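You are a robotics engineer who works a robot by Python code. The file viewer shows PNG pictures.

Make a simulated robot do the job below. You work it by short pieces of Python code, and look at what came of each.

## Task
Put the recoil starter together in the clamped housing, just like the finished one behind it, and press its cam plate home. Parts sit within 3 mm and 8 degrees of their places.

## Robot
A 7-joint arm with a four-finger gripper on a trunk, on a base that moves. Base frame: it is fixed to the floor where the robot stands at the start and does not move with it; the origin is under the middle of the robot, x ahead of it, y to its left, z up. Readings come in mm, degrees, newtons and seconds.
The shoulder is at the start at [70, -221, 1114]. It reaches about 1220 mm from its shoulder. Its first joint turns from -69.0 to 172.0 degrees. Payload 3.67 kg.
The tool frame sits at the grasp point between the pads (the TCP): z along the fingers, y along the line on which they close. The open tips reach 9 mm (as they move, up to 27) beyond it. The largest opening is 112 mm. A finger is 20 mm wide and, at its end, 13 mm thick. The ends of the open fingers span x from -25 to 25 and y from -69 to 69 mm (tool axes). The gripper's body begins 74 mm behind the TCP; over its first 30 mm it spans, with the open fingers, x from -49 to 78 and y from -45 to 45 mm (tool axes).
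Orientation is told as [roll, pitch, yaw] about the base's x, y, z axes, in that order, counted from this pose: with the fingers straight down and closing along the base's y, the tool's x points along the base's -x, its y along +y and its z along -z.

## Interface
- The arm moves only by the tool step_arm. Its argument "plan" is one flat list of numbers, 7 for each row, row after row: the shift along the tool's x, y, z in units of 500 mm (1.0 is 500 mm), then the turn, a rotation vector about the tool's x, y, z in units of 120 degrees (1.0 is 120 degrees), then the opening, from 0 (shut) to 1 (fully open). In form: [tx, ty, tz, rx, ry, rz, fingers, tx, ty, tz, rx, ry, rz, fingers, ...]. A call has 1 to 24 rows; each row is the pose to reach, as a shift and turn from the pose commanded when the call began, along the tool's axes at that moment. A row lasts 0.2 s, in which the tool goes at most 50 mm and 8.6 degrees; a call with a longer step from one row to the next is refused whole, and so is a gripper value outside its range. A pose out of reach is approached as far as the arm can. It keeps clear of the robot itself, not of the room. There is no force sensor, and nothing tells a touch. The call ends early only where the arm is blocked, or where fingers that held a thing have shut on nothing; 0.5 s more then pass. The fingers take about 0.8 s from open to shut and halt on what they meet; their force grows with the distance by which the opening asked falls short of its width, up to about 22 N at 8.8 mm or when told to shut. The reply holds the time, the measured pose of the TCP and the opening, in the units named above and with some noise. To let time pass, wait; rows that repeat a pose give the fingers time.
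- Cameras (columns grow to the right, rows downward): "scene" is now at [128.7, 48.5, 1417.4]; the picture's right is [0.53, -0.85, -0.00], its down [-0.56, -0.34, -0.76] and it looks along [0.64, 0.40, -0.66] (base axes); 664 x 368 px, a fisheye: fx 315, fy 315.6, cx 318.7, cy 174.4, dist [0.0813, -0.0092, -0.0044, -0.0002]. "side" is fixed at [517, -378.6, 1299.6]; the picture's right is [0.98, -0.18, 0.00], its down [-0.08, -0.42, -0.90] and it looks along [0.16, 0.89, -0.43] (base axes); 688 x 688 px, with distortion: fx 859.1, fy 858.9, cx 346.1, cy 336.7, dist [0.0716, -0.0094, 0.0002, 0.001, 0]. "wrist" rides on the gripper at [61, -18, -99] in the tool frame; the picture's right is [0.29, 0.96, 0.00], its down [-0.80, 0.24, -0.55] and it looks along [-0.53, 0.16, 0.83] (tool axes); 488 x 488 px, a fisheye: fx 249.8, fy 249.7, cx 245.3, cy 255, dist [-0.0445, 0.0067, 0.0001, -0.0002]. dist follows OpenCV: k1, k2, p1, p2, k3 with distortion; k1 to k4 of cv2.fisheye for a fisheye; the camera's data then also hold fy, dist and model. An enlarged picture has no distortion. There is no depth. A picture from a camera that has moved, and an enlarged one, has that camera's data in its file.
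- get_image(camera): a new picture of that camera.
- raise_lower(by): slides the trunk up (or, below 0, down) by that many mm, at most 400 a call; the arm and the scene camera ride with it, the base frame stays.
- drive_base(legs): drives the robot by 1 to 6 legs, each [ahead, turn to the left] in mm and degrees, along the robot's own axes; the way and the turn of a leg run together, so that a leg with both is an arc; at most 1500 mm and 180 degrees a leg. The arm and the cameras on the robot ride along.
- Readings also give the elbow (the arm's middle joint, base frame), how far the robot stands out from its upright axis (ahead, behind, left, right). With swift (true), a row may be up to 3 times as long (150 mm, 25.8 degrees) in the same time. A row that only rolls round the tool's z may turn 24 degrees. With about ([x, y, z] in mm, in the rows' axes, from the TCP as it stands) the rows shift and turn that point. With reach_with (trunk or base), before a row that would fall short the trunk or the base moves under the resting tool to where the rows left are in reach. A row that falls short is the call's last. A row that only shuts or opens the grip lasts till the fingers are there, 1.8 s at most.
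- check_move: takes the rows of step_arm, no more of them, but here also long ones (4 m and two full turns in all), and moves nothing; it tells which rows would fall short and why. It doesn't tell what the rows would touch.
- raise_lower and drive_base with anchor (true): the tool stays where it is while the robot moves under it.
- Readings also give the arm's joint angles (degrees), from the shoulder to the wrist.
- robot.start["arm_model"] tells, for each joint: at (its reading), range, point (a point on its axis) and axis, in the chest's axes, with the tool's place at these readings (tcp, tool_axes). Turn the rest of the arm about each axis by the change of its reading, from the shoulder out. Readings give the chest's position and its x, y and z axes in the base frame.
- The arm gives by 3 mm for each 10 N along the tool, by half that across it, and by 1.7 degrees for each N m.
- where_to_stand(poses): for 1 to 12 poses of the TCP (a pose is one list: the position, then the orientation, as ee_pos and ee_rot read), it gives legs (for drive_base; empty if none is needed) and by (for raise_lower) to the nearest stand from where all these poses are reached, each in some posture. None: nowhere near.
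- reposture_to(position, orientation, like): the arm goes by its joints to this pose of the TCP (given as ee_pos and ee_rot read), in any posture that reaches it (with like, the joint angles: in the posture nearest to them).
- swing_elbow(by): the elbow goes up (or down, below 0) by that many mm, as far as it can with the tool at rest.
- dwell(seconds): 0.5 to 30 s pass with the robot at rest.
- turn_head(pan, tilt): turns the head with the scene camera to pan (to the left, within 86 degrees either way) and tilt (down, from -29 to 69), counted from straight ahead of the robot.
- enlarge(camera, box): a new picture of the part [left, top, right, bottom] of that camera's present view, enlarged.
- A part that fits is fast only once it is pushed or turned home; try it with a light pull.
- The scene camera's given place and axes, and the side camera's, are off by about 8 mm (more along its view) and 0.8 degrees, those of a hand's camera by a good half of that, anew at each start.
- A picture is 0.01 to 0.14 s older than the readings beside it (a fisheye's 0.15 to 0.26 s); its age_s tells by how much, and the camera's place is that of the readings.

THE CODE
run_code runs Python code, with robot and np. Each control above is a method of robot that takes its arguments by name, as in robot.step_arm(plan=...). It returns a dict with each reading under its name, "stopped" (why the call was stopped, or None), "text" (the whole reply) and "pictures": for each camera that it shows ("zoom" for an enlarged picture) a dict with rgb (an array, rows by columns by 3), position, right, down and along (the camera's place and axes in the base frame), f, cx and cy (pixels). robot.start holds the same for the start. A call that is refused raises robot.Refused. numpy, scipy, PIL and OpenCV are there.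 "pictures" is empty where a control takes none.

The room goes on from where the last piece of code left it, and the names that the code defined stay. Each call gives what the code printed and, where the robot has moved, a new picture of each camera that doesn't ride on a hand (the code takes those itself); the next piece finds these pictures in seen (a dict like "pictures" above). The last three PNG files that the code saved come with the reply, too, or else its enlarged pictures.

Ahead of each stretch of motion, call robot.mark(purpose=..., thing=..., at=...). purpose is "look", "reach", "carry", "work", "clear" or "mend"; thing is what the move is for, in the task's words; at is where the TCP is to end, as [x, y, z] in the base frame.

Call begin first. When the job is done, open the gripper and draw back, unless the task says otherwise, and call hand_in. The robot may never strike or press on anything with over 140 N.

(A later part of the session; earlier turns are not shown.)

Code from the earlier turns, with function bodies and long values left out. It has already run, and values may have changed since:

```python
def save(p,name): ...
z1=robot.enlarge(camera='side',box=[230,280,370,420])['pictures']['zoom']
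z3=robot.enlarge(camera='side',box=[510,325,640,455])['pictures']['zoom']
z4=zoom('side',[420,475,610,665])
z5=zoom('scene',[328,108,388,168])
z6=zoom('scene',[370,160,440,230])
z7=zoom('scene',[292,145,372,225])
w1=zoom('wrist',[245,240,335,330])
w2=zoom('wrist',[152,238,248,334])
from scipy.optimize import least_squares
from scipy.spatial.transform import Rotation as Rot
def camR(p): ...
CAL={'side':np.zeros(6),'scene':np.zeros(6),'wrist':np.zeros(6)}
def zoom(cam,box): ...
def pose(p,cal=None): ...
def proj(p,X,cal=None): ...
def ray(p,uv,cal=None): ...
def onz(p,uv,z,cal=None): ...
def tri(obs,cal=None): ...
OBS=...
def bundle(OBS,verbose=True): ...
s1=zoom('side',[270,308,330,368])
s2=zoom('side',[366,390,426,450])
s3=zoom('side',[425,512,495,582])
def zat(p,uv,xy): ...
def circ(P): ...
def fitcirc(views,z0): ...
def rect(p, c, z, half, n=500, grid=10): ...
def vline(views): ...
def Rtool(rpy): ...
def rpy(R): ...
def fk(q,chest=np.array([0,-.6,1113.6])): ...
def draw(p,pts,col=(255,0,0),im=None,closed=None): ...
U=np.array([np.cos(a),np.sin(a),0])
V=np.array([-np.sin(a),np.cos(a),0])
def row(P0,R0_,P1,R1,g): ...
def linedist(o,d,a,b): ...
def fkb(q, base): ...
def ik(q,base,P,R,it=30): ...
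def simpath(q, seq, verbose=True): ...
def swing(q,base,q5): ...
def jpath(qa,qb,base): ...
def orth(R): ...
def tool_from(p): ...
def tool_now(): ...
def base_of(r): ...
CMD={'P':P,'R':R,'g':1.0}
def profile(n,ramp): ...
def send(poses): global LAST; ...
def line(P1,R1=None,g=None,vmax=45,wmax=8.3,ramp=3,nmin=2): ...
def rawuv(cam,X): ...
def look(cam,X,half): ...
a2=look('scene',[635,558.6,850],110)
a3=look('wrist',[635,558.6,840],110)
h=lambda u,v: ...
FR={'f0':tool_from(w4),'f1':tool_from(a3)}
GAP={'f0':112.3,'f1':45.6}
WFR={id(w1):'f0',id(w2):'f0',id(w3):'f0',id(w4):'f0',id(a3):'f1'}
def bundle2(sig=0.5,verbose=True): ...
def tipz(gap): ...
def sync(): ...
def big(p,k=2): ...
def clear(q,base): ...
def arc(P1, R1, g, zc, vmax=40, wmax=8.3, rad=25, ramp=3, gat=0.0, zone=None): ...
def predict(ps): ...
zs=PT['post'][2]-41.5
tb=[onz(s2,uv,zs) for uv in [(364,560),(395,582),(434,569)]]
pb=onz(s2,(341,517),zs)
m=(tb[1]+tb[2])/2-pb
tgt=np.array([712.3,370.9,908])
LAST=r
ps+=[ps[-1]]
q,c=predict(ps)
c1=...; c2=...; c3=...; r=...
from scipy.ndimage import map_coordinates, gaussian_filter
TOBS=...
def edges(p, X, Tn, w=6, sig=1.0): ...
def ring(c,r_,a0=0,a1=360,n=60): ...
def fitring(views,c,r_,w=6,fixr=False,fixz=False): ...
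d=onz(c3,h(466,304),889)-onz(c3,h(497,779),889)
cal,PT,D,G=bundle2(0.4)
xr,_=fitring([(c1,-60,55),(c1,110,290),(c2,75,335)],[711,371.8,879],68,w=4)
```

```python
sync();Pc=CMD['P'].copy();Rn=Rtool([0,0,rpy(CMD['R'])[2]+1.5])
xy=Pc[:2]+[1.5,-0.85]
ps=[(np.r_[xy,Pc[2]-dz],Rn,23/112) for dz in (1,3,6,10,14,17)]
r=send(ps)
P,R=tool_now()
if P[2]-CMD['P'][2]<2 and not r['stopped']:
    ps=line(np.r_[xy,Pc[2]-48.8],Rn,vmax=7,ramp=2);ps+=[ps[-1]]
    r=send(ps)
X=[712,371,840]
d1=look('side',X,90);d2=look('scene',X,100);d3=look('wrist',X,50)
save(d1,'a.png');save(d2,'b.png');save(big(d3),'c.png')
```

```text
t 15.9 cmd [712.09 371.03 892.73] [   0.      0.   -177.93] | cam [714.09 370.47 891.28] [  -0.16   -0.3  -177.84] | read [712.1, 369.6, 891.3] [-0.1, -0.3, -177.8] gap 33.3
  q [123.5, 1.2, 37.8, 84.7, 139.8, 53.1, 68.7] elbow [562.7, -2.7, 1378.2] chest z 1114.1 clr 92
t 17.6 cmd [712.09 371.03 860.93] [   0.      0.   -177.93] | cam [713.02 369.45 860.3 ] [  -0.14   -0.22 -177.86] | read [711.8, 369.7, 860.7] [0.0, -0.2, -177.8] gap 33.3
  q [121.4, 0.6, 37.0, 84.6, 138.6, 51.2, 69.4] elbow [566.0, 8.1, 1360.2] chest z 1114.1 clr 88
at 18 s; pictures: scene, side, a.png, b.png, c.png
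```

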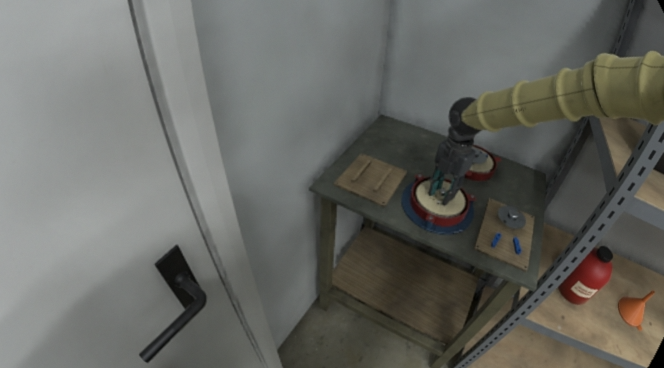

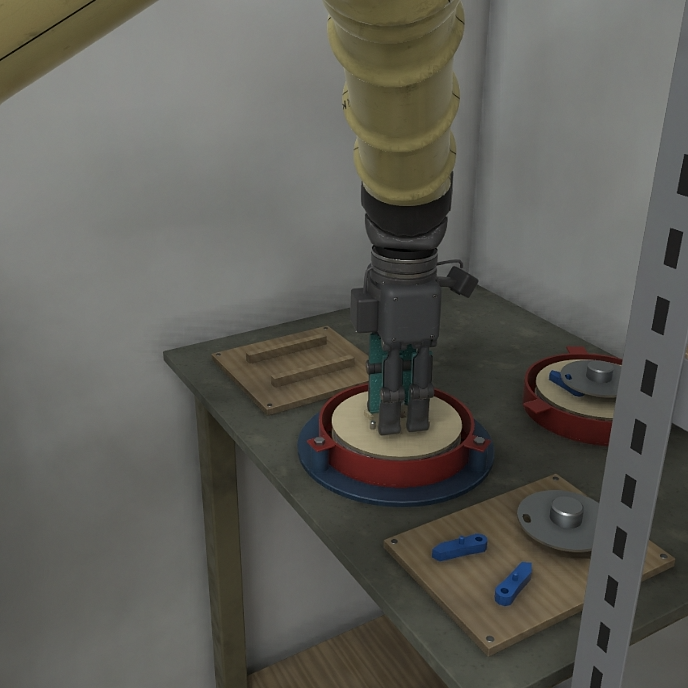

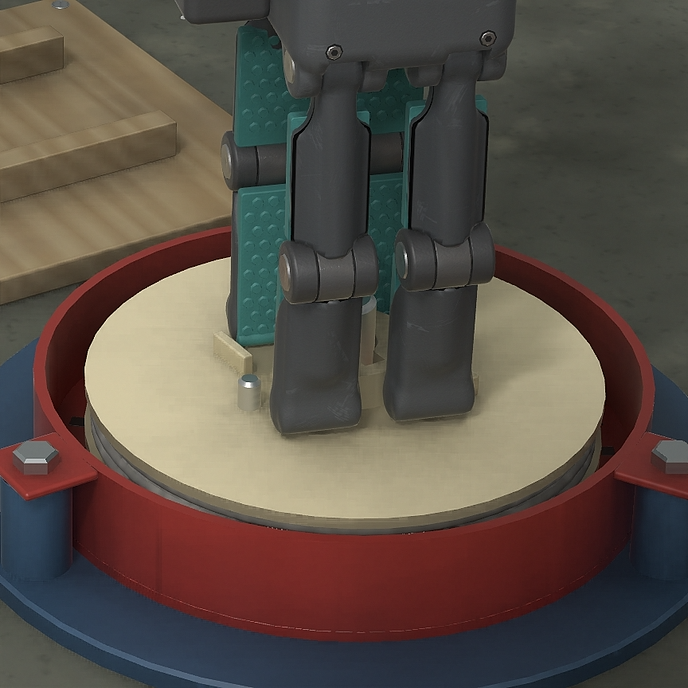

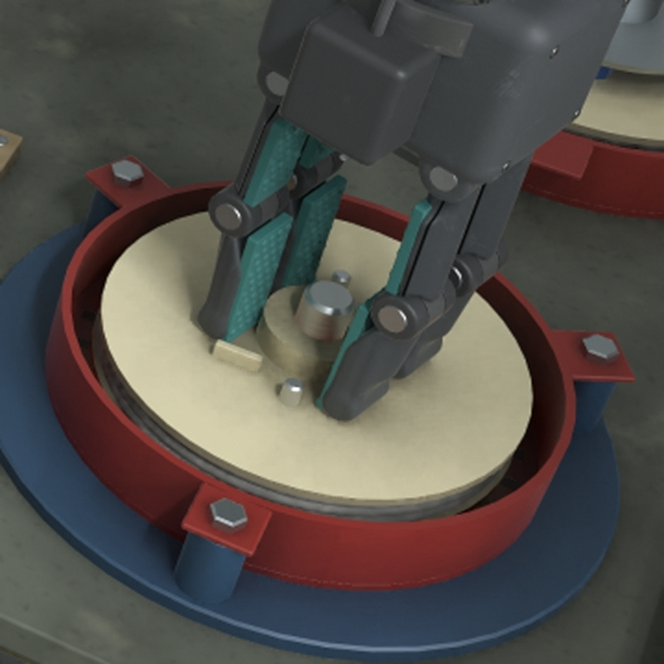

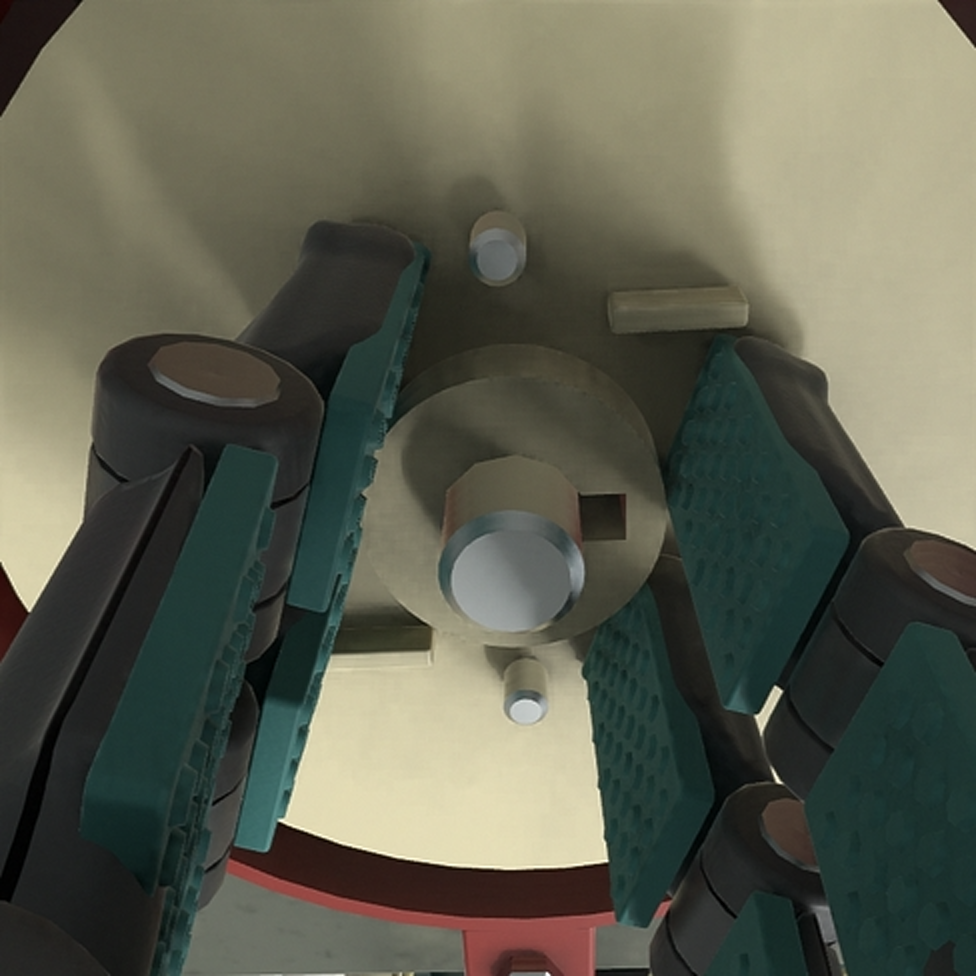

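```python
print('rim',fitring([(d1,-30,50),(d1,115,200),(d2,75,160),(d2,-100,-25)],[712,370.8,831],68,w=6))
print('housing rim',fitring([(d1,115,180),(d1,-25,50),(d2,100,150),(d2,-80,-55)],[712.1,370.8,833.5],81,w=4))
print('model pulley',fitring([(z3,80,220),(z5,0,360)],[957.7,413.7,825.5],68,w=6))
print('model housing rim',fitring([(z3,80,160),(z5,0,55),(z5,85,125),(z5,-85,-60)],[957.7,413.7,827.5],81,w=5))
print('hub wrist',fitring([(d3,-50,70),(d3,-130,-200)],[712,370.5,841],18,w=7,fixr=True))
print('post wrist',fitring([(d3,0,360)],[712.3,370,854.6],6.55,w=7,fixz=True))
print(tri([(d1,(248,377)),(d2,(292,382)),(d3,h(527,710))]),tri([(d2,(341,274)),(d3,h(497,260))]))
```

```text
rim (array([712.36, 370.56, 831.7 ,  67.98]), 0.112)
housing rim (array([711.86, 370.61, 833.42,  81.  ]), 0.074)
model pulley (array([956.85, 413.13, 825.62,  67.9 ]), 0.075)
model housing rim (array([956.72, 413.09, 827.4 ,  80.99]), 0.106)
hub wrist (array([712.43, 369.47, 841.51,  18.  ]), 0.06)
post wrist (array([712.23, 369.53, 854.6 ,   6.47]), 0.045)
(array([684.44, 359.32, 839.87]), [0.28, 0.88, 1.09]) (array([739.97, 381.17, 839.7 ]), [0.78, 0.78])
at 18 s; pictures: none, as the robot has not moved
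```

```python
ZF=831.6
c0=onz(d3,h(511,579),854.6);pB=onz(d3,h(497,260),ZF+8);pA=onz(d3,h(527,710),ZF+8)
ey=(pB-pA)/np.linalg.norm(pB-pA);ex=np.array([ey[1],-ey[0],0]);cc=(pA+pB)/2;print(c0,cc,np.linalg.norm(pB-pA),np.degrees(np.arctan2(ex[1],ex[0])))
for uv in [(611,309),(748,303),(748,327),(612,334)]:
    X=onz(d3,h(*uv),ZF+6)-cc;print('rib',X@ex,X@ey)
X=onz(s1,(116,500),837.7);print('rib height',zat(s1,(114,444),X)[2]-837.7)
ZB=PT['Q1'][2]-.5;print('board',ZB,PT['h1'],PT['h2'])
s4=zoom('side',[480,550,550,620]);e2=look('scene',[770,170,815],85)
zt=PT['h1'][2]
v1=np.array([onz(s3,uv,zt) for uv in [(74,364),(157,304),(511,211),(567,221),(604,247),(612,283),(586,311),(436,336),(149,404),(528,265)]]);print(v1)
d=v1[8]-v1[7];print('pawl1 dir',np.degrees(np.arctan2(d[1],d[0])))
print('plate',fitring([(z4,60,235),(z6,0,360),(e2,-40,120)],[825.5,196,823.2],42.2,w=5))
save(s4,'a.png');save(e2,'b.png')
```

```text
[712.58 369.63 854.6 ] [712.56 369.4  839.6 ] 59.58607681104747 -68.23559926393776
rib 11.889880908757215 23.298003215235493
rib 26.6721192091488 23.174271406813684
rib 26.82125776522743 20.50038108967495
rib 11.968276928393967 20.500050286544084
rib height 6.54004043155112
board 806.987451472887 [743.02 189.91 816.33] [742.89 125.35 816.32]
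[[699.7  183.96 816.33]
 [709.11 190.5  816.33]
 [744.02 197.39 816.33]
 [748.53 195.17 816.33]
 [750.62 191.13 816.33]
 [749.7  186.25 816.33]
 [746.19 183.   816.33]
 [732.09 182.05 816.33]
 [704.69 177.69 816.33]
 [743.14 189.92 816.33]]
pawl1 dir -170.95938110810036
plate (array([824.53, 195.68, 823.93,  41.92]), 0.07)
at 18 s; pictures: a.png, b.png
```

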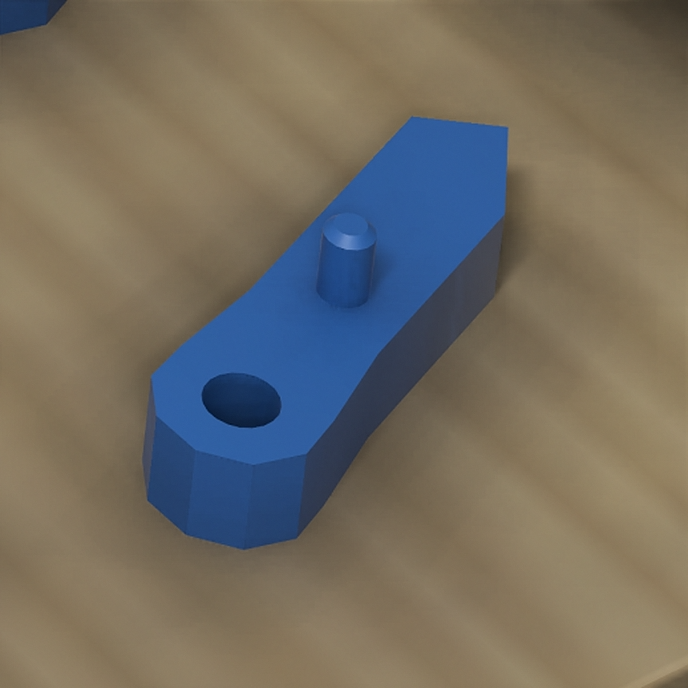

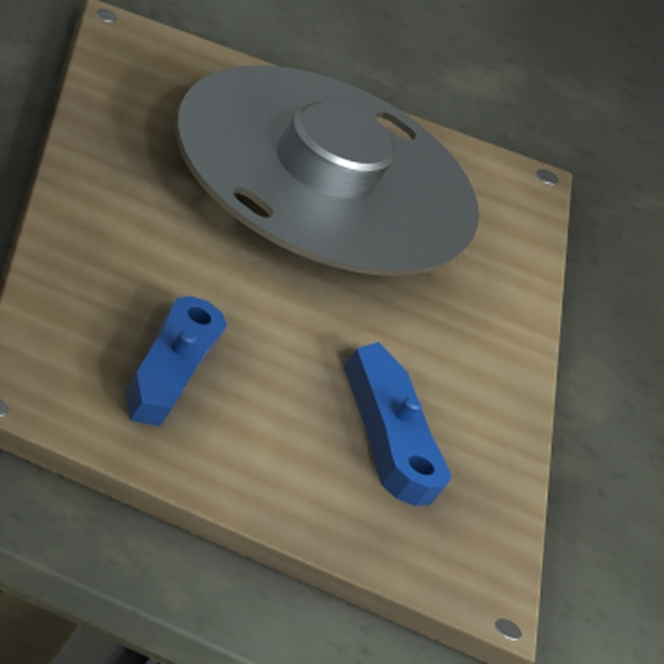

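```python
v2=np.array([onz(s4,uv,zt) for uv in [(241,400),(508,127),(412,116),(248,291),(505,214),(379,352)]]);print(v2)
for d in (v2[2]-v2[3],v2[4]-v2[5]): print('pawl2 dir',np.degrees(np.arctan2(d[1],d[0])))
print('pegs',tri([(s3,(361,242)),(e2,(186,335))]),tri([(s4,(350,223)),(e2,(411,401))]),onz(s3,(357,308),zt),onz(s4,(343,288),zt))
B=base_of(LAST);q0=np.array(LAST['joint angles'])
qa,e=ik(q0,B,(712,371,935),Rtool([0,0,-178]));print(np.round(qa))
qb,e=ik([141,-3,17,104,-14,-38,-140],B,(710.5,184.7,930),Rtool([0,0,189]));print(np.round(qb),e)
for s_ in np.linspace(0,1,11):
    q=qa*(1-s_)+qb*s_;p,r_,pts,ax=fkb(q,B);print('  tcp',np.round(p),'u %.0f v %.0f'%(p@U,p@V),'elbow',np.round(pts[3]),'clr %.0f'%clear(q,B))
simpath(qb,[(B,(710.5,184.7,930),189),(B,(710.5,184.7,843),189),(B,(672,390,868),111.7),(B,(768,147,843),42),(B,(752,351,868),-68),(B,(825,196,852),-68),(B,(712,371,880),-68)])
```

```text
[[742.92 125.38 816.33]
 [776.93 153.28 816.33]
 [769.34 156.05 816.33]
 [747.97 137.68 816.33]
 [772.6  142.92 816.33]
 [756.11 128.8  816.33]]
pawl2 dir 40.67867202437618
pawl2 dir 40.562207535669
pegs (array([726.36, 187.56, 822.79]), [0.28, 0.28]) (array([755.86, 136.88, 822.83]), [0.21, 0.21]) [726.37 186.9  816.33] [755.9  136.65 816.33]
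[126.   2.  39.  84. 141.  56.  68.]
[ 142.    1.   15.  104.  -16.  -39. -143.] 0.0035086616248335596
  tcp [712. 371. 935.] u 797 v 98 elbow [ 551.  -13. 1398.] clr 99
  tcp [769. 370. 940.] u 850 v 77 elbow [ 544.  -16. 1409.] clr 104
  tcp [811. 378. 956.] u 892 v 70 elbow [ 537.  -19. 1420.] clr 109
  tcp [833. 391. 976.] u 917 v 75 elbow [ 530.  -22. 1430.] clr 115
  tcp [834. 405. 991.] u 923 v 87 elbow [ 522.  -25. 1441.] clr 120
  tcp [818. 411. 996.] u 910 v 99 elbow [ 515.  -28. 1451.] clr 123
  tcp [791. 403. 989.] u 882 v 101 elbow [ 506.  -31. 1461.] clr 123
  tcp [760. 377. 972.] u 844 v 87 elbow [ 498.  -35. 1471.] clr 121
  tcp [733. 330. 952.] u 802 v 52 elbow [ 489.  -38. 1481.] clr 118
  tcp [715. 264. 935.] u 762 v -3 elbow [ 480.  -42. 1490.] clr 113
  tcp [710. 185. 930.] u 730 v -76 elbow [ 471.  -46. 1500.] clr 104
(710.5, 184.7, 843) 189 q [ 134.   -1.   14.  104.  -17.  -32. -142.] elbow [ 507.  -14. 1453.] az 47 clr 103 err 0.0
(672, 390, 868) 111.7 q [134. -23.  13.  87.   8. -43. -70.] elbow [ 411.  152. 1417.] az 42 clr 118 err 0.0
(768, 147, 843) 42 q [133. -16.  -7.  99.  28. -37. -36.] elbow [ 457.   97. 1429.] az 6 clr 43 err 0.0
(752, 351, 868) -68 q [130. -23.   3.  82.  17. -47.  98.] elbow [ 434.  154. 1393.] az 30 clr 64 err 0.0
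(825, 196, 852) -68 q [129. -11.  -2.  87.  13. -42.  88.] elbow [ 500.   70. 1405.] az 20 clr 86 err 0.0
(712, 371, 880) -68 q [133. -23.   8.  85.  13. -46. 103.] elbow [ 417.  151. 1412.] az 35 clr 97 err 0.0
at 18 s; pictures: none, as the robot has not moved
```

```python
robot.mark(purpose='clear',thing='rope pulley',at=[712,371,935])
P0=CMD['P'].copy();Rr=CMD['R']
ps=[(P0,Rr,44/112)]
for p,r_,g in line([P0[0],P0[1],935],vmax=25,ramp=2): ps.append((p,r_,44/112 if p[2]<915 else 13/112))
r=send(ps)
dir1=189.0;u1_=np.array([np.cos(np.radians(dir1)),np.sin(np.radians(dir1)),0])
peg1=np.array([726.35,187.25,816.33])
T1=peg1+16*u1_+[0,0,26.8]
robot.mark(purpose='reach',thing='first pawl, by its peg',at=[float(v) for v in T1])
try:
    r=robot.reposture_to(position=[float(T1[0]),float(T1[1]),930.],orientation=[0,0,dir1-360],like=[float(v) for v in qb]);LAST=r
    print(r['text']);P,R=tool_now();print(P,rpy(R),clear(r['joint angles'],base_of(r)))
    CMD.update(P=np.array([T1[0],T1[1],930.]),R=Rtool([0,0,dir1]))
except robot.Refused as e: print('refused',e)
```

```text
t 19.5 cmd [712.09 371.03 935.  ] [   0.      0.   -177.93] | cam [712.5  371.04 936.17] [  -0.17   -0.12 -177.88] | read [711.9, 369.5, 934.7] [-0.3, -0.1, -177.8] gap 13.0
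  q [126.3, 2.1, 39.1, 84.8, 141.1, 56.1, 68.0] elbow [549.8, -15.8, 1400.9] chest z 1114.2 clr 99
time: 25.8
ee_pos: [710.6, 185.0, 929.7]
ee_rot: [-0.1, 0.1, -171.0]
finger_gap: 13.0
joint angles: [141.2, 1.6, 16.3, 104.3, -18.1, -39.6, -141.4]
elbow: [477.8, -56.8, 1497.9]
trunk travel left (down, up): [-562.0, 278.0]
robot x, y, heading: [2.7, -2.4, 21.4]
stands out: [818.0, 280.0, 300.0, 300.0]
chest position: [0.2, -0.4, 1114.4]
chest axes: [[0.9292, 0.3696, -0.0001], [-0.3696, 0.9292, 0.0002], [0.0002, -0.0001, 1.0]]
head pan, tilt: [31.7, 40.9]
[712.09 185.45 929.14] [  -0.04    0.05 -171.08] 102.27619694560923
at 26 s; pictures: scene, side
```

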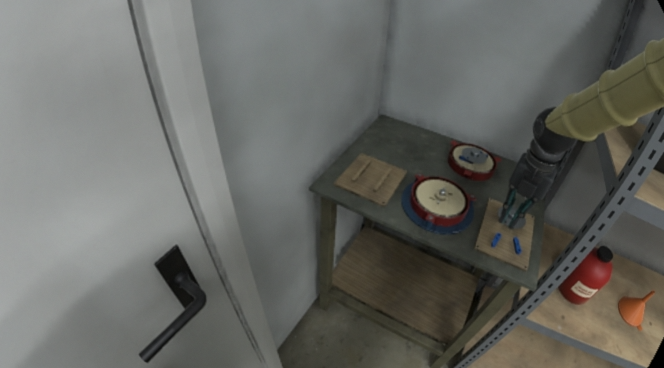

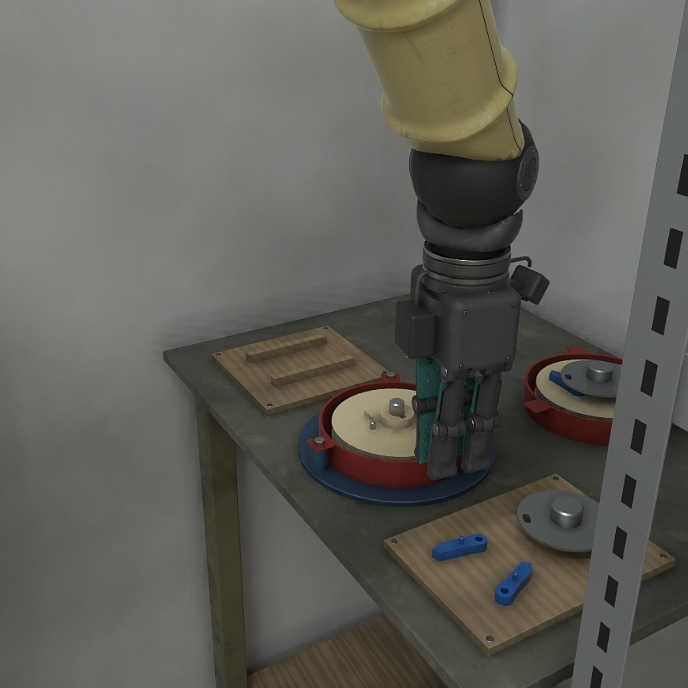

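```python
f3=look('wrist',[770,170,815],95)
f2=look('scene',[712,371,835],60)
ps=line([T1[0],T1[1],853],vmax=25,ramp=2.5);ps+=[ps[-1]]
r=send(ps)
g1=look('side',peg1+[-5,0,15],42);g2=look('scene',peg1+[0,0,15],55);g3=look('wrist',peg1+[3,0,0],28)
save(g1,'a.png');save(big(f3),'b.png');save(big(g3),'c.png')
```

```text
t 27.4 cmd [710.55 184.75 853.  ] [   0.    0. -171.] | cam [709.77 185.83 853.13] [   0.      0.07 -171.24] | read [709.9, 185.1, 853.3] [-0.1, 0.1, -171.1] gap 13.0
  q [135.0, 0.2, 15.1, 104.4, -20.0, -33.1, -139.7] elbow [509.5, -24.6, 1457.4] chest z 1114.4 clr 100
at 27 s; pictures: scene, side, a.png, b.png, c.png
```

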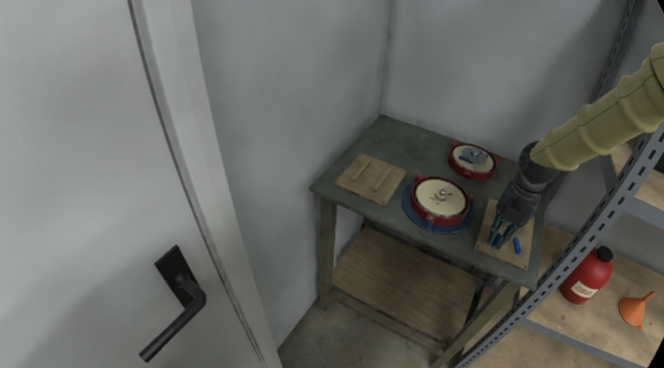

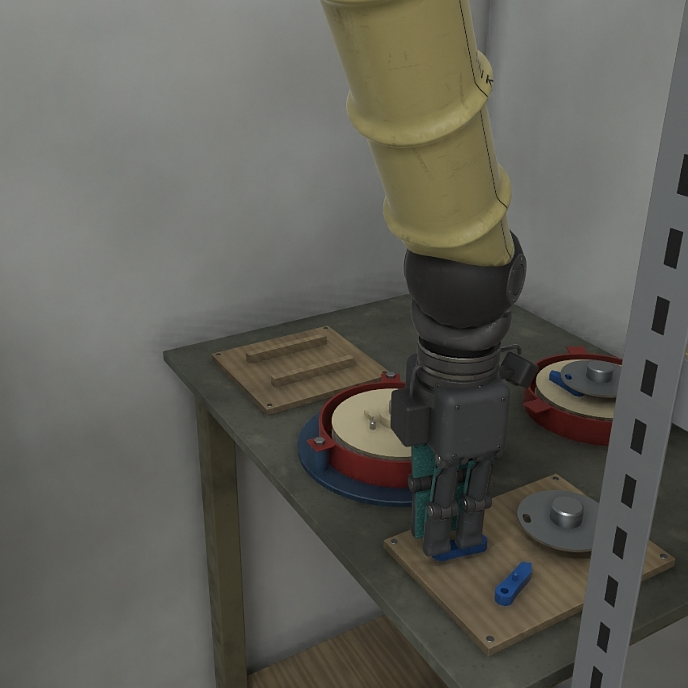

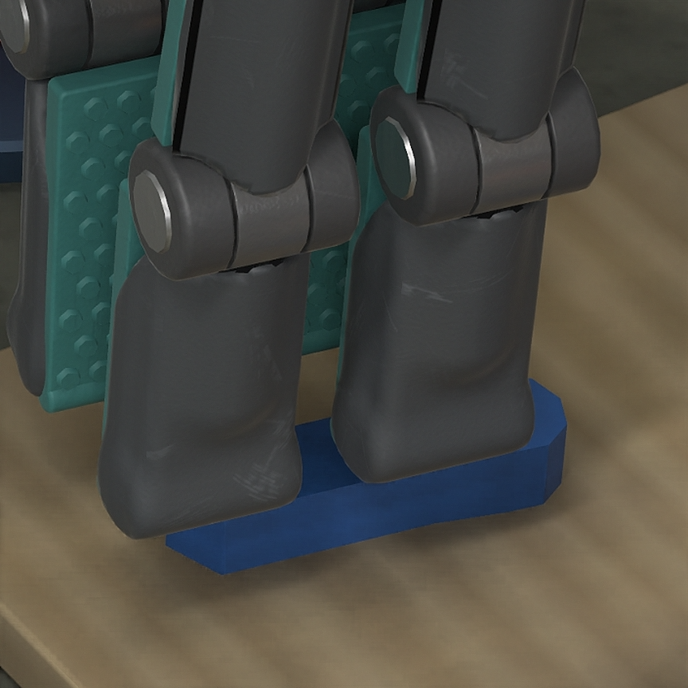

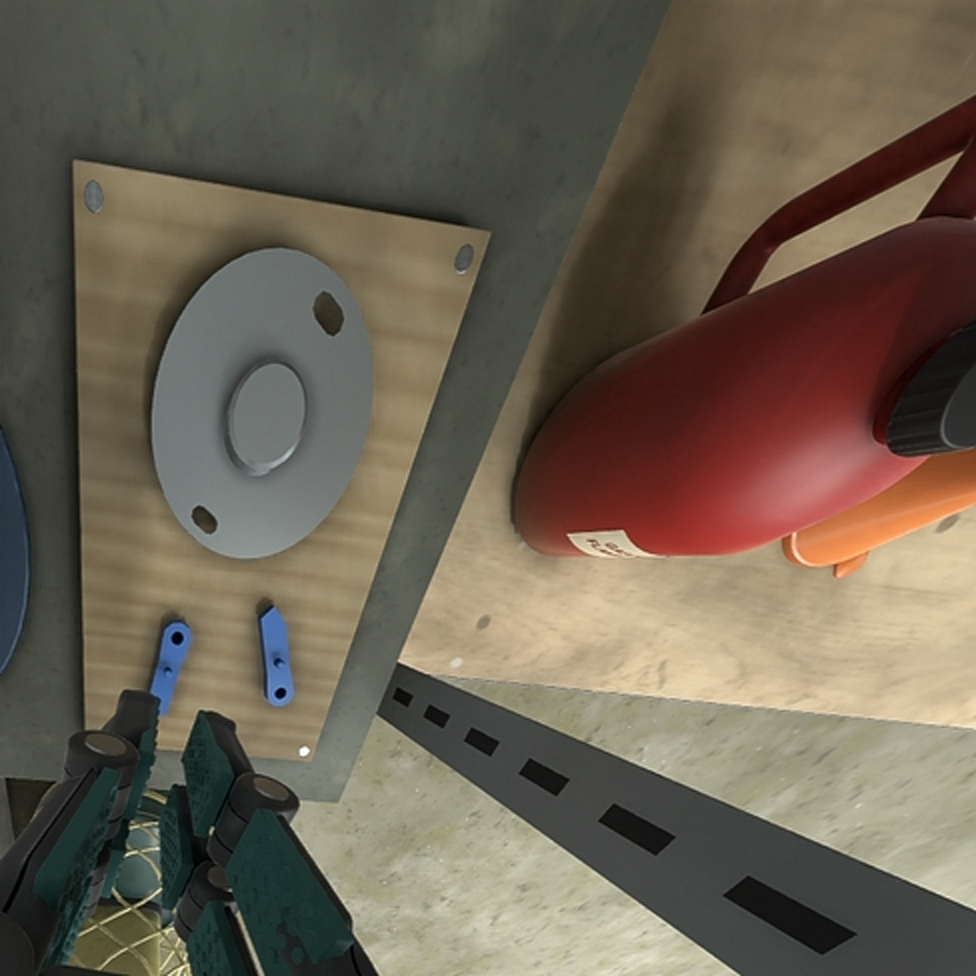

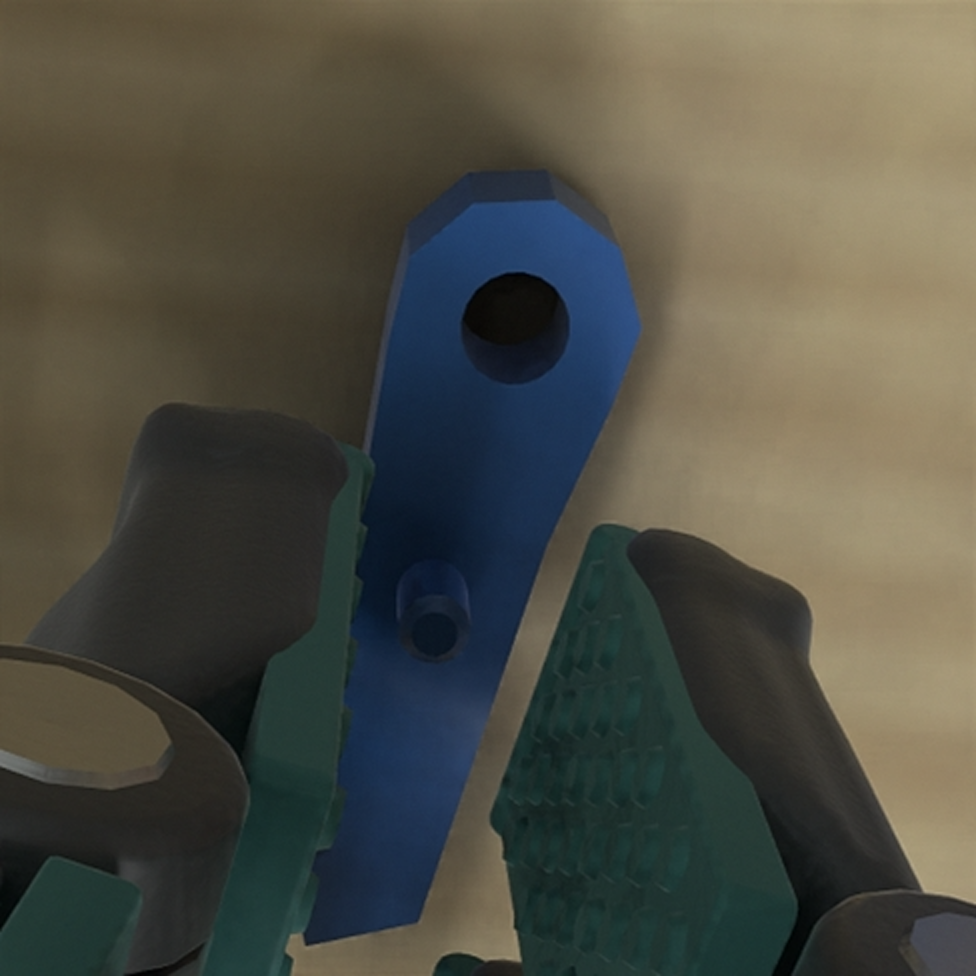

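```python
Pt,Rt=tool_from(g3)
def T(X,p): 
    Pt,Rt=tool_from(p);return Rt.T@(np.array(X)-Pt)
hh=onz(g3,h(515.5,328),zt);pg=onz(g3,h(434,633),zt+7)
print(hh,pg,T(hh,g3),T(pg,g3))
# pawl model from both measurements
def loc(v,hole,ang):
    a=np.radians(ang);return (np.array(v)[:,:2]-hole[:2])@np.array([[np.cos(a),-np.sin(a)],[np.sin(a),np.cos(a)]])
print(loc(v1,v1[-1],189.04));print(loc(v2,v2[0],40.62))
vw=np.array([onz(g3,h(*uv),zt) for uv in [(305,944),(418,922),(548,546),(641,326),(618,246),(555,200),(475,203),(410,256)]])
d=vw[1]-vw[2];an=np.degrees(np.arctan2(d[1],d[0]));print(an,loc(vw,hh,an))
gap=13.0
mk=[Pt+Rt@np.array([x,y,tipz(gap)]) for x in (-25,-5,5,25) for y in (-gap/2,gap/2)]+[Pt+Rt@np.array([x,y,tipz(gap)-48]) for x in (-26,4,26) for y in (-gap/2-13.25,gap/2+13.25)]
save(draw(g1,mk),'a.png');save(draw(g2,mk),'b.png');save(big(draw(g3,mk)),'c.png')
```

```text
[741.18 190.46 816.33] [724.35 187.84 823.33] [31.71  0.2  36.84] [14.68  0.23 29.82]
[[43.84 -0.93]
 [33.51 -5.92]
 [-2.05 -7.24]
 [-6.15 -4.34]
 [-7.58 -0.02]
 [-5.9   4.65]
 [-1.92  7.32]
 [12.15  6.04]
 [39.89  6.04]
 [ 0.    0.  ]]
[[ 0.    0.  ]
 [43.98 -0.96]
 [40.02  6.08]
 [11.84  6.06]
 [33.95 -6.01]
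 [12.24 -5.99]]
-171.18736526812026 [[43.98 -0.92]
 [40.07  6.18]
 [12.06  6.18]
 [-2.24  7.15]
 [-6.12  4.28]
 [-7.46 -0.08]
 [-5.99 -4.47]
 [-2.13 -7.22]]
at 27 s; pictures: a.png, b.png, c.png
```

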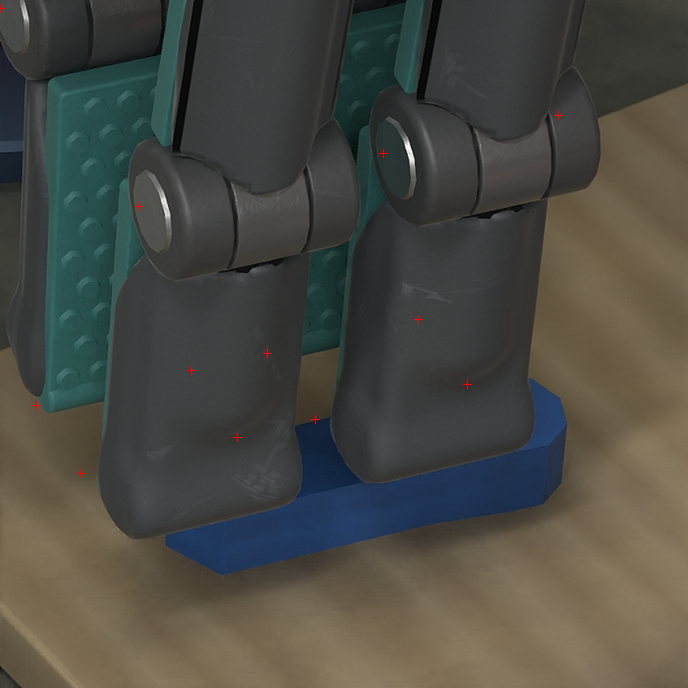

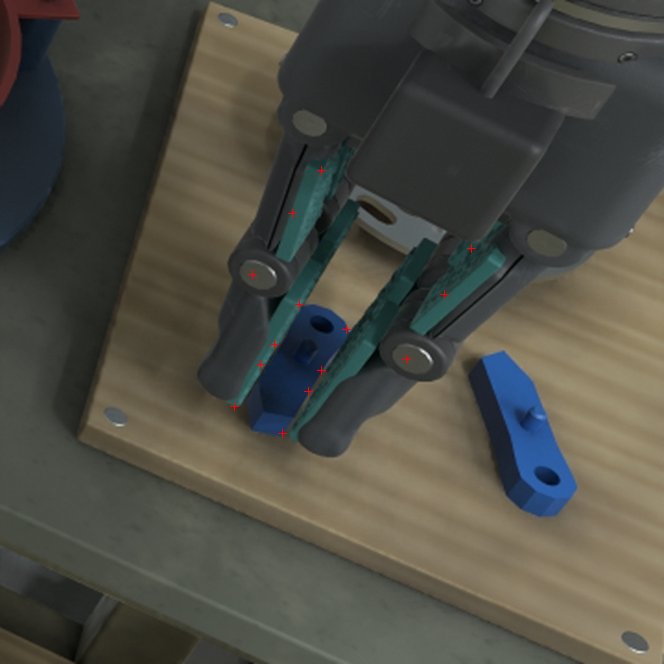

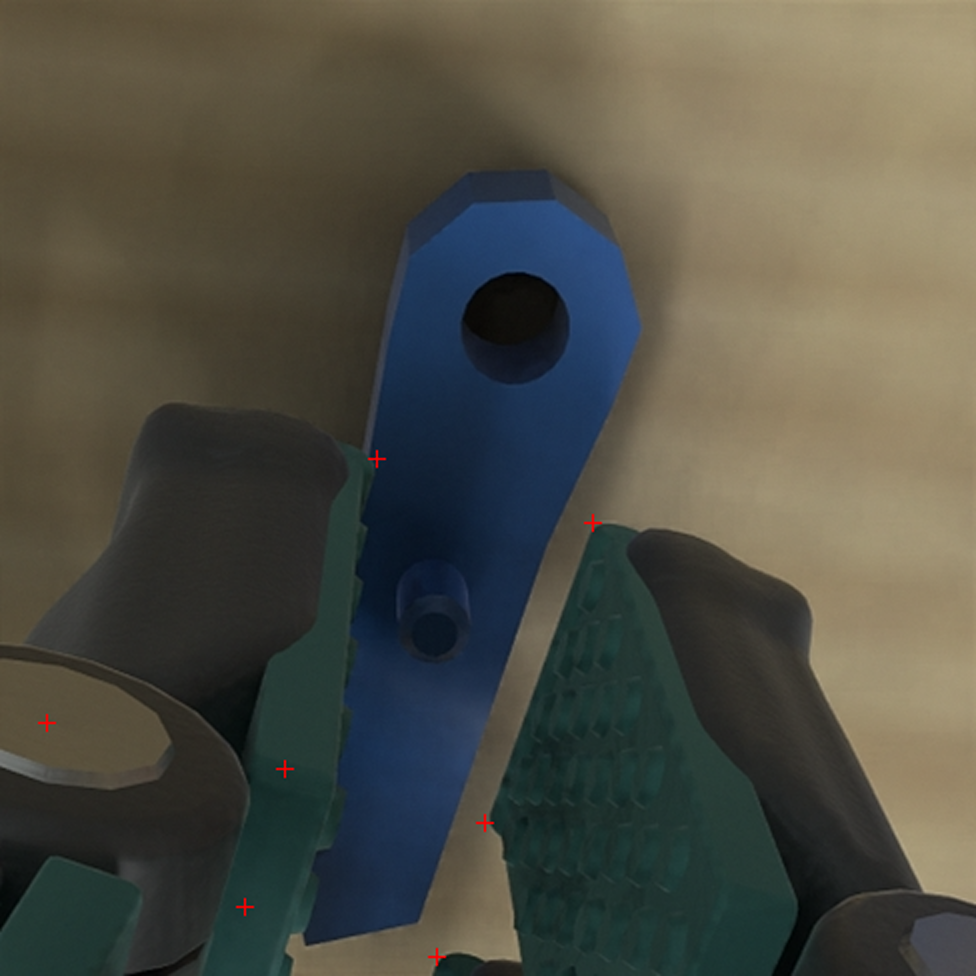

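```python
Pg=CMD['P']+[0,0,-9.8];Rr=CMD['R']
ps=line(Pg,vmax=5,ramp=1.5);ps+=[(Pg,Rr,13/112),(Pg,Rr,0.0),(Pg,Rr,0.0)]
r=send(ps)
k1=look('side',peg1+[-5,0,10],42);k2=look('scene',peg1+[0,0,10],55);k3=look('wrist',peg1+[3,0,0],28)
save(k1,'a.png');save(k2,'b.png');save(big(k3),'c.png')
```

```text
t 28.8 cmd [710.55 184.75 843.2 ] [   0.    0. -171.] | cam [711.07 185.72 843.26] [   0.03    0.05 -171.18] | read [710.2, 184.6, 845.1] [-0.1, 0.2, -171.1] gap 4.2
  q [134.2, 0.1, 14.9, 104.3, -20.3, -32.4, -139.5] elbow [515.3, -25.8, 1452.0] chest z 1114.4 clr 98
at 29 s; pictures: scene, side, a.png, b.png, c.png
```

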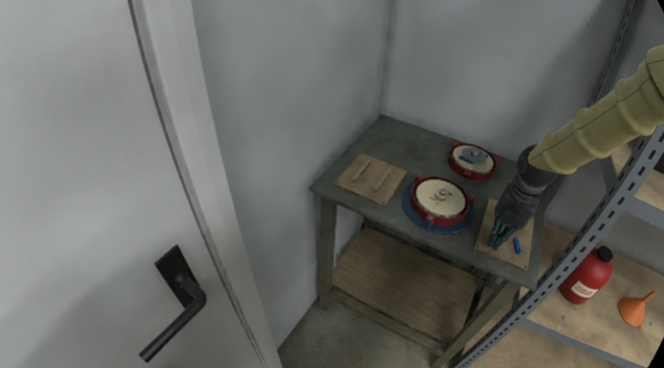

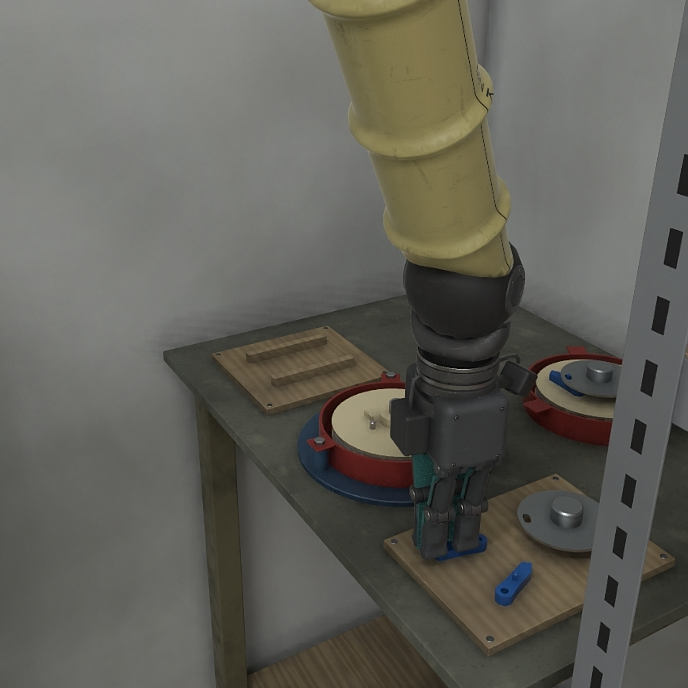

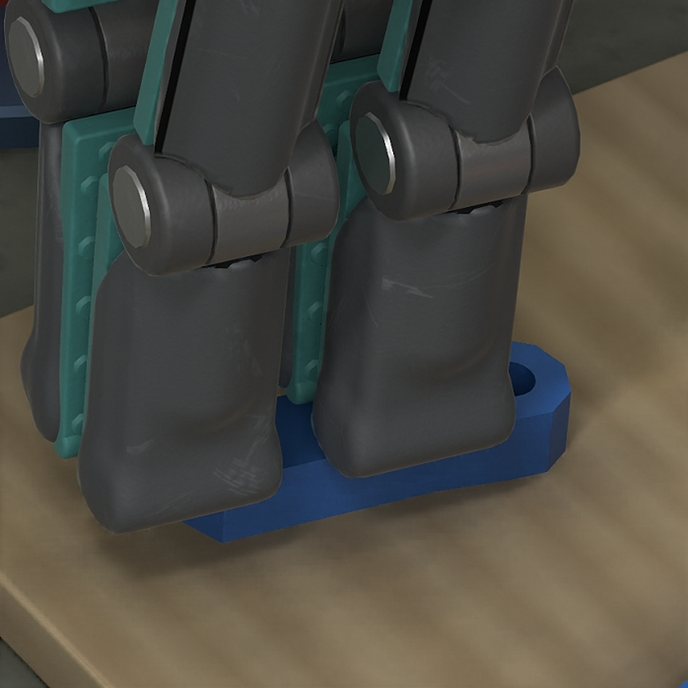

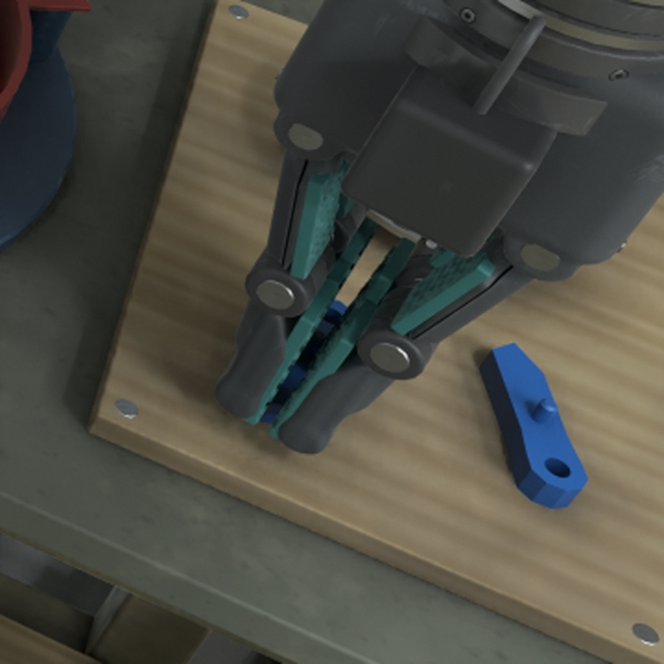

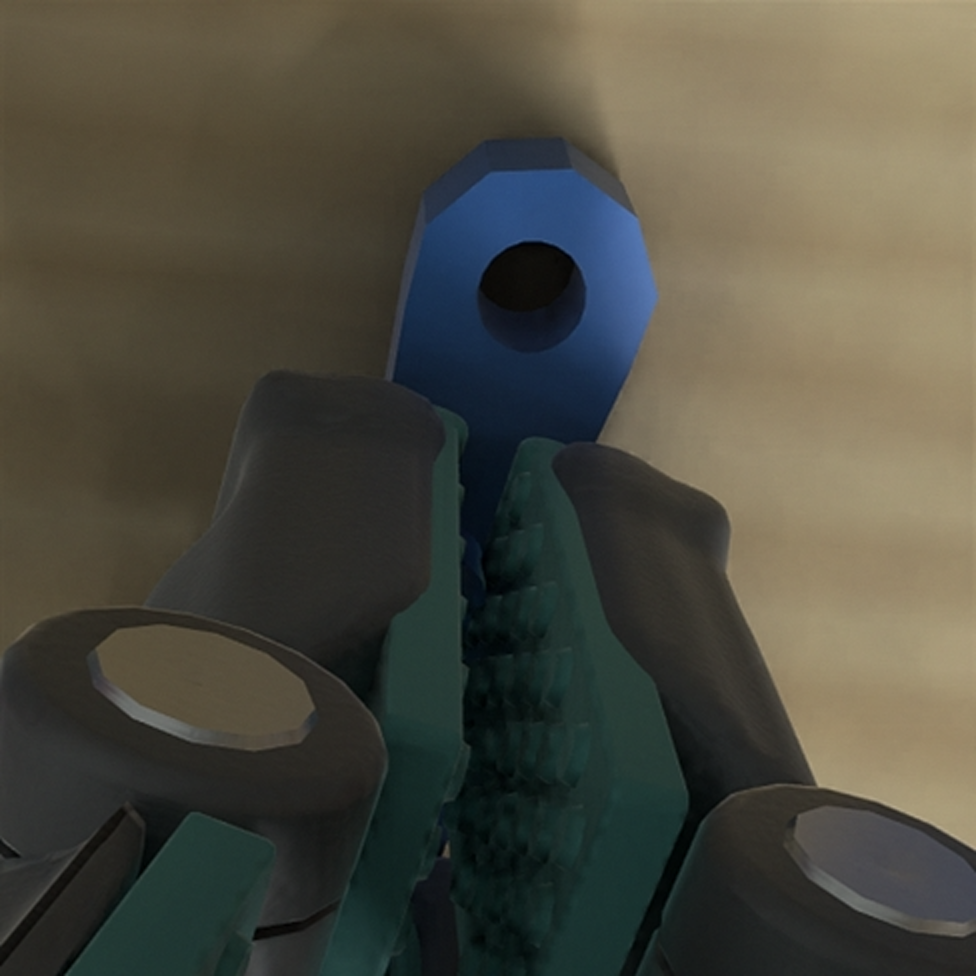

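```python
hT=T(onz(k3,h(531.5,296.5),tool_from(k3)[0][2]-27.0),k3);print('hole in tool',hT)
dirA=111.8;pinA=np.array([684.45,359.5,ZF+8])
RA=Rtool([0,0,dirA+0.5]);TA=pinA+[0,0,1]-RA@hT;print(TA)
robot.mark(purpose='carry',thing='first pawl onto its pivot pin',at=[float(v) for v in TA])
ps=arc(TA+[0,0,11],RA,0.0,900,vmax=32,rad=14);ps+=[ps[-1]]
q,c=predict(ps);print(len(ps))
r=send(ps)
m1=look('side',pinA+[0,5,8],30);m2=look('scene',pinA+[0,10,8],45);m3=look('wrist',pinA+[8,3,5],36)
save(m1,'a.png');save(m2,'b.png');save(big(m3),'c.png')
```

```text
hole in tool [32.54 -0.12 27.03]
[671.99 389.56 867.63]
pred q [135. -23.  13.  87.   9. -44. -71.] clr [98, 99, 99, 116, 135, 153, 170, 188, 206, 225, 244, 264, 281, 285, 285, 285] err 0.0
16
t 34.0 cmd [671.99 389.56 878.63] [  0.    0.  112.3] | cam [673.64 390.8  876.75] [  0.18   0.01 112.27] | read [672.8, 389.3, 878.2] [0.1, -0.1, 112.4] gap 4.2
  q [126.8, -5.5, 33.1, 87.1, -31.5, -48.0, -43.1] elbow [524.7, 45.2, 1402.5] chest z 1113.8 clr 146
at 34 s; pictures: scene, side, a.png, b.png, c.png
```

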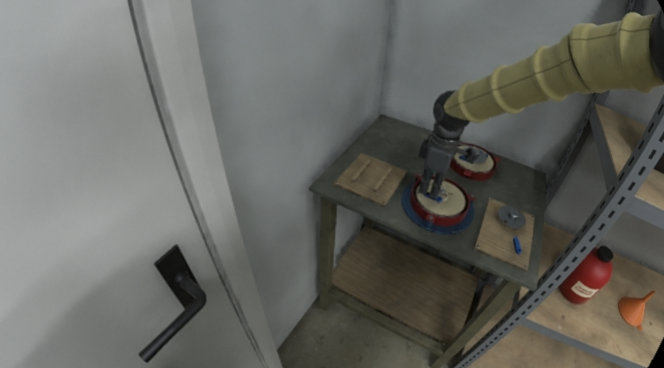

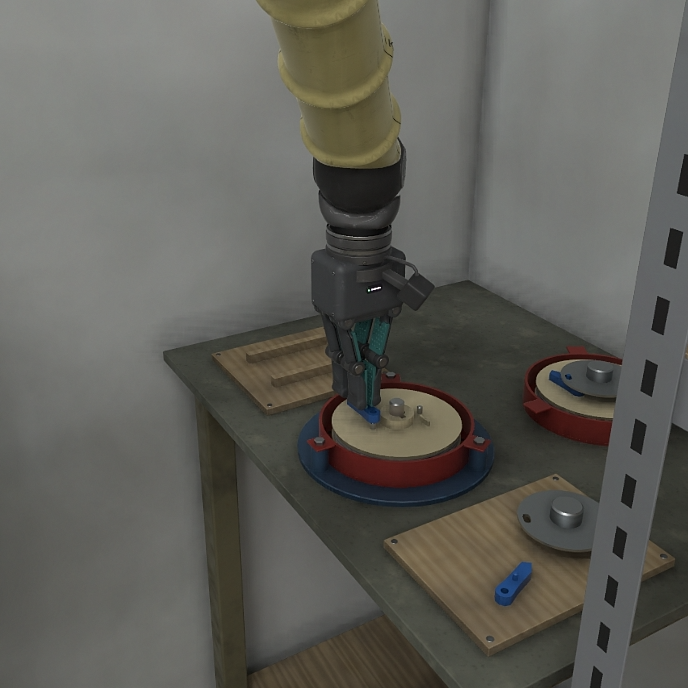

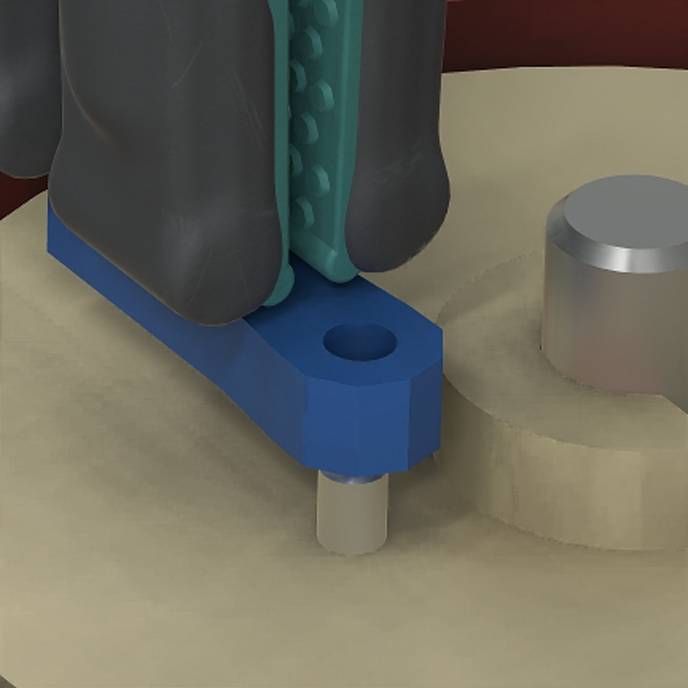

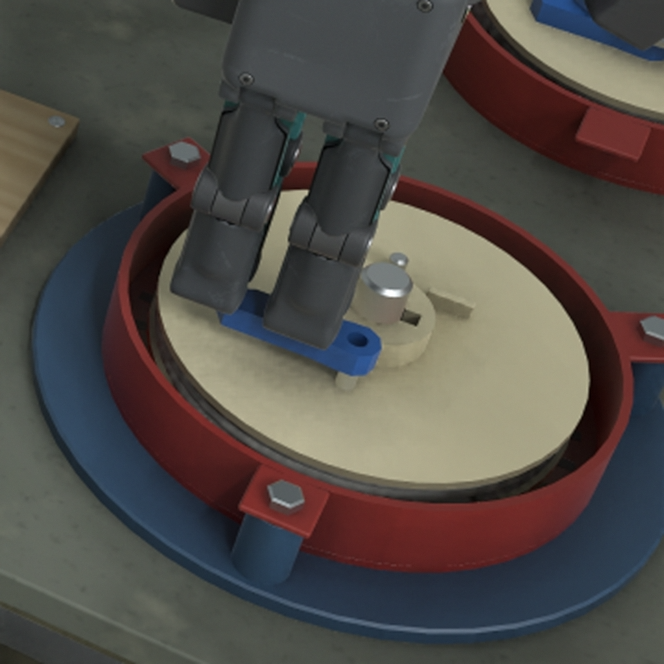

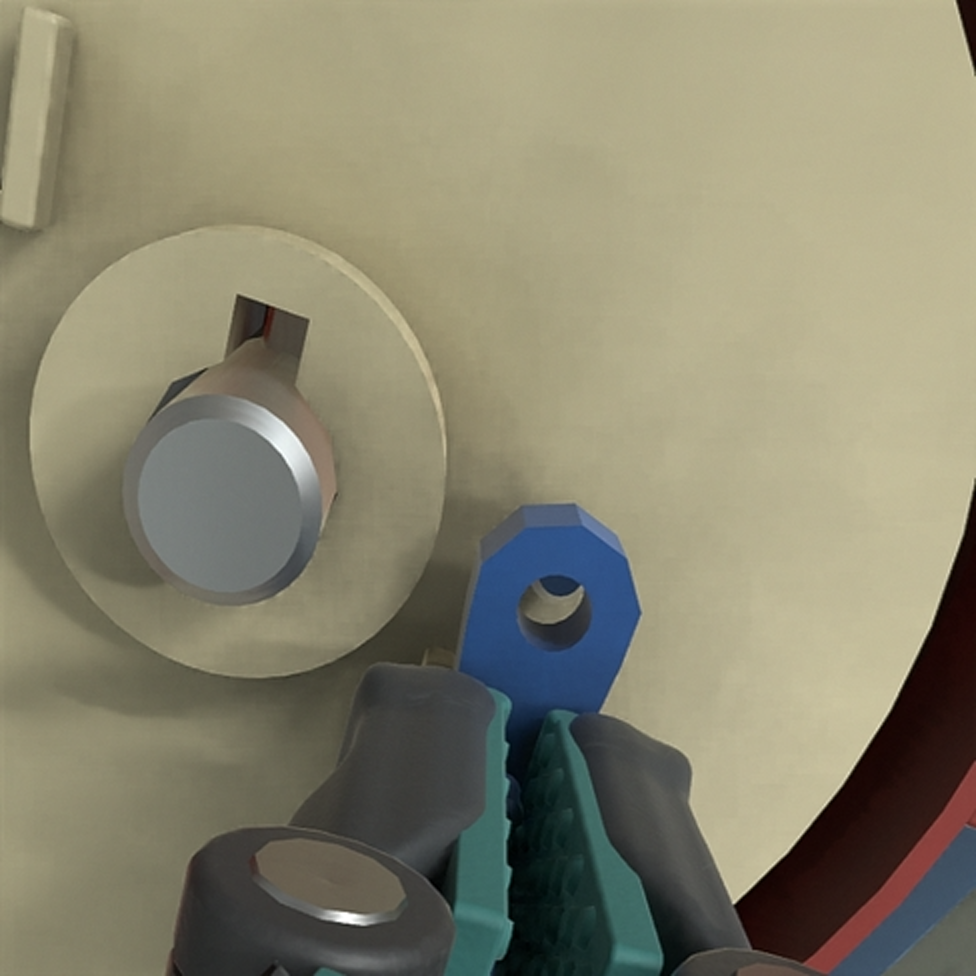

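```python
Hh,e=tri([(m1,(360,342)),(m2,(358,340))]);print('hole',Hh,e)
print('pin',tri([(m1,(351.5,535.5)),(m2,(346,384))]),onz(m1,(351.5,535.5),ZF))
Pt,Rt=tool_from(m3)
xh,_=fitring([(m3,0,360)],onz(m3,h(238,451),841.6),18,w=6,fixr=True);print('hub',xh,_,T(xh[:3],m3))
zh=Pt[2]-27.0
xo,_=fitring([(m3,0,360)],onz(m3,h(554.5,612),zh),3.25,w=3,fixz=True);print('hole w',xo,_,T(xo[:3],m3))
pw=onz(m3,h(559,575.5),xh[2]-2);print('pin w',pw,T(pw,m3),np.linalg.norm(pw[:2]-xh[:2]))
mk=np.vstack([ring(pw,1.95,n=24)[0]]);im=draw(m3,mk,closed=True);im=draw(m3,ring(pw-[0,0,1],2.95)[0],im=im,closed=True);im=draw(m3,ring(xo[:3]-[0,0,9],xo[3])[0],(0,255,0),im=im,closed=True)
save(big(im[240:350,220:330],8),'a.png')
vv=np.array([onz(m3,h(*uv),zh) for uv in [(641,612),(628,557),(583,526),(524,527),(479,563)]]);print(loc(vv,xo[:3],rpy(Rt)[2]))
```

```text
hole [685.12 360.76 849.91] [0.21, 0.21]
pin (array([684.4 , 359.05, 831.51]), [0.16, 0.16]) [684.51 359.15 831.6 ]
hub [713.24 369.95 841.04  18.  ] 0.114 [ 34.3  -28.85  35.63]
hole w [686.03 360.73 849.75   3.14] 0.056 [32.52 -0.15 27.  ]
pin w [685.53 359.68 839.04] [33.31  0.68 37.72] 29.553727299078652
[[-2.15  7.08]
 [-6.06  4.45]
 [-7.31  0.03]
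 [-5.85 -4.63]
 [-2.06 -7.36]]
at 34 s; pictures: a.png
```

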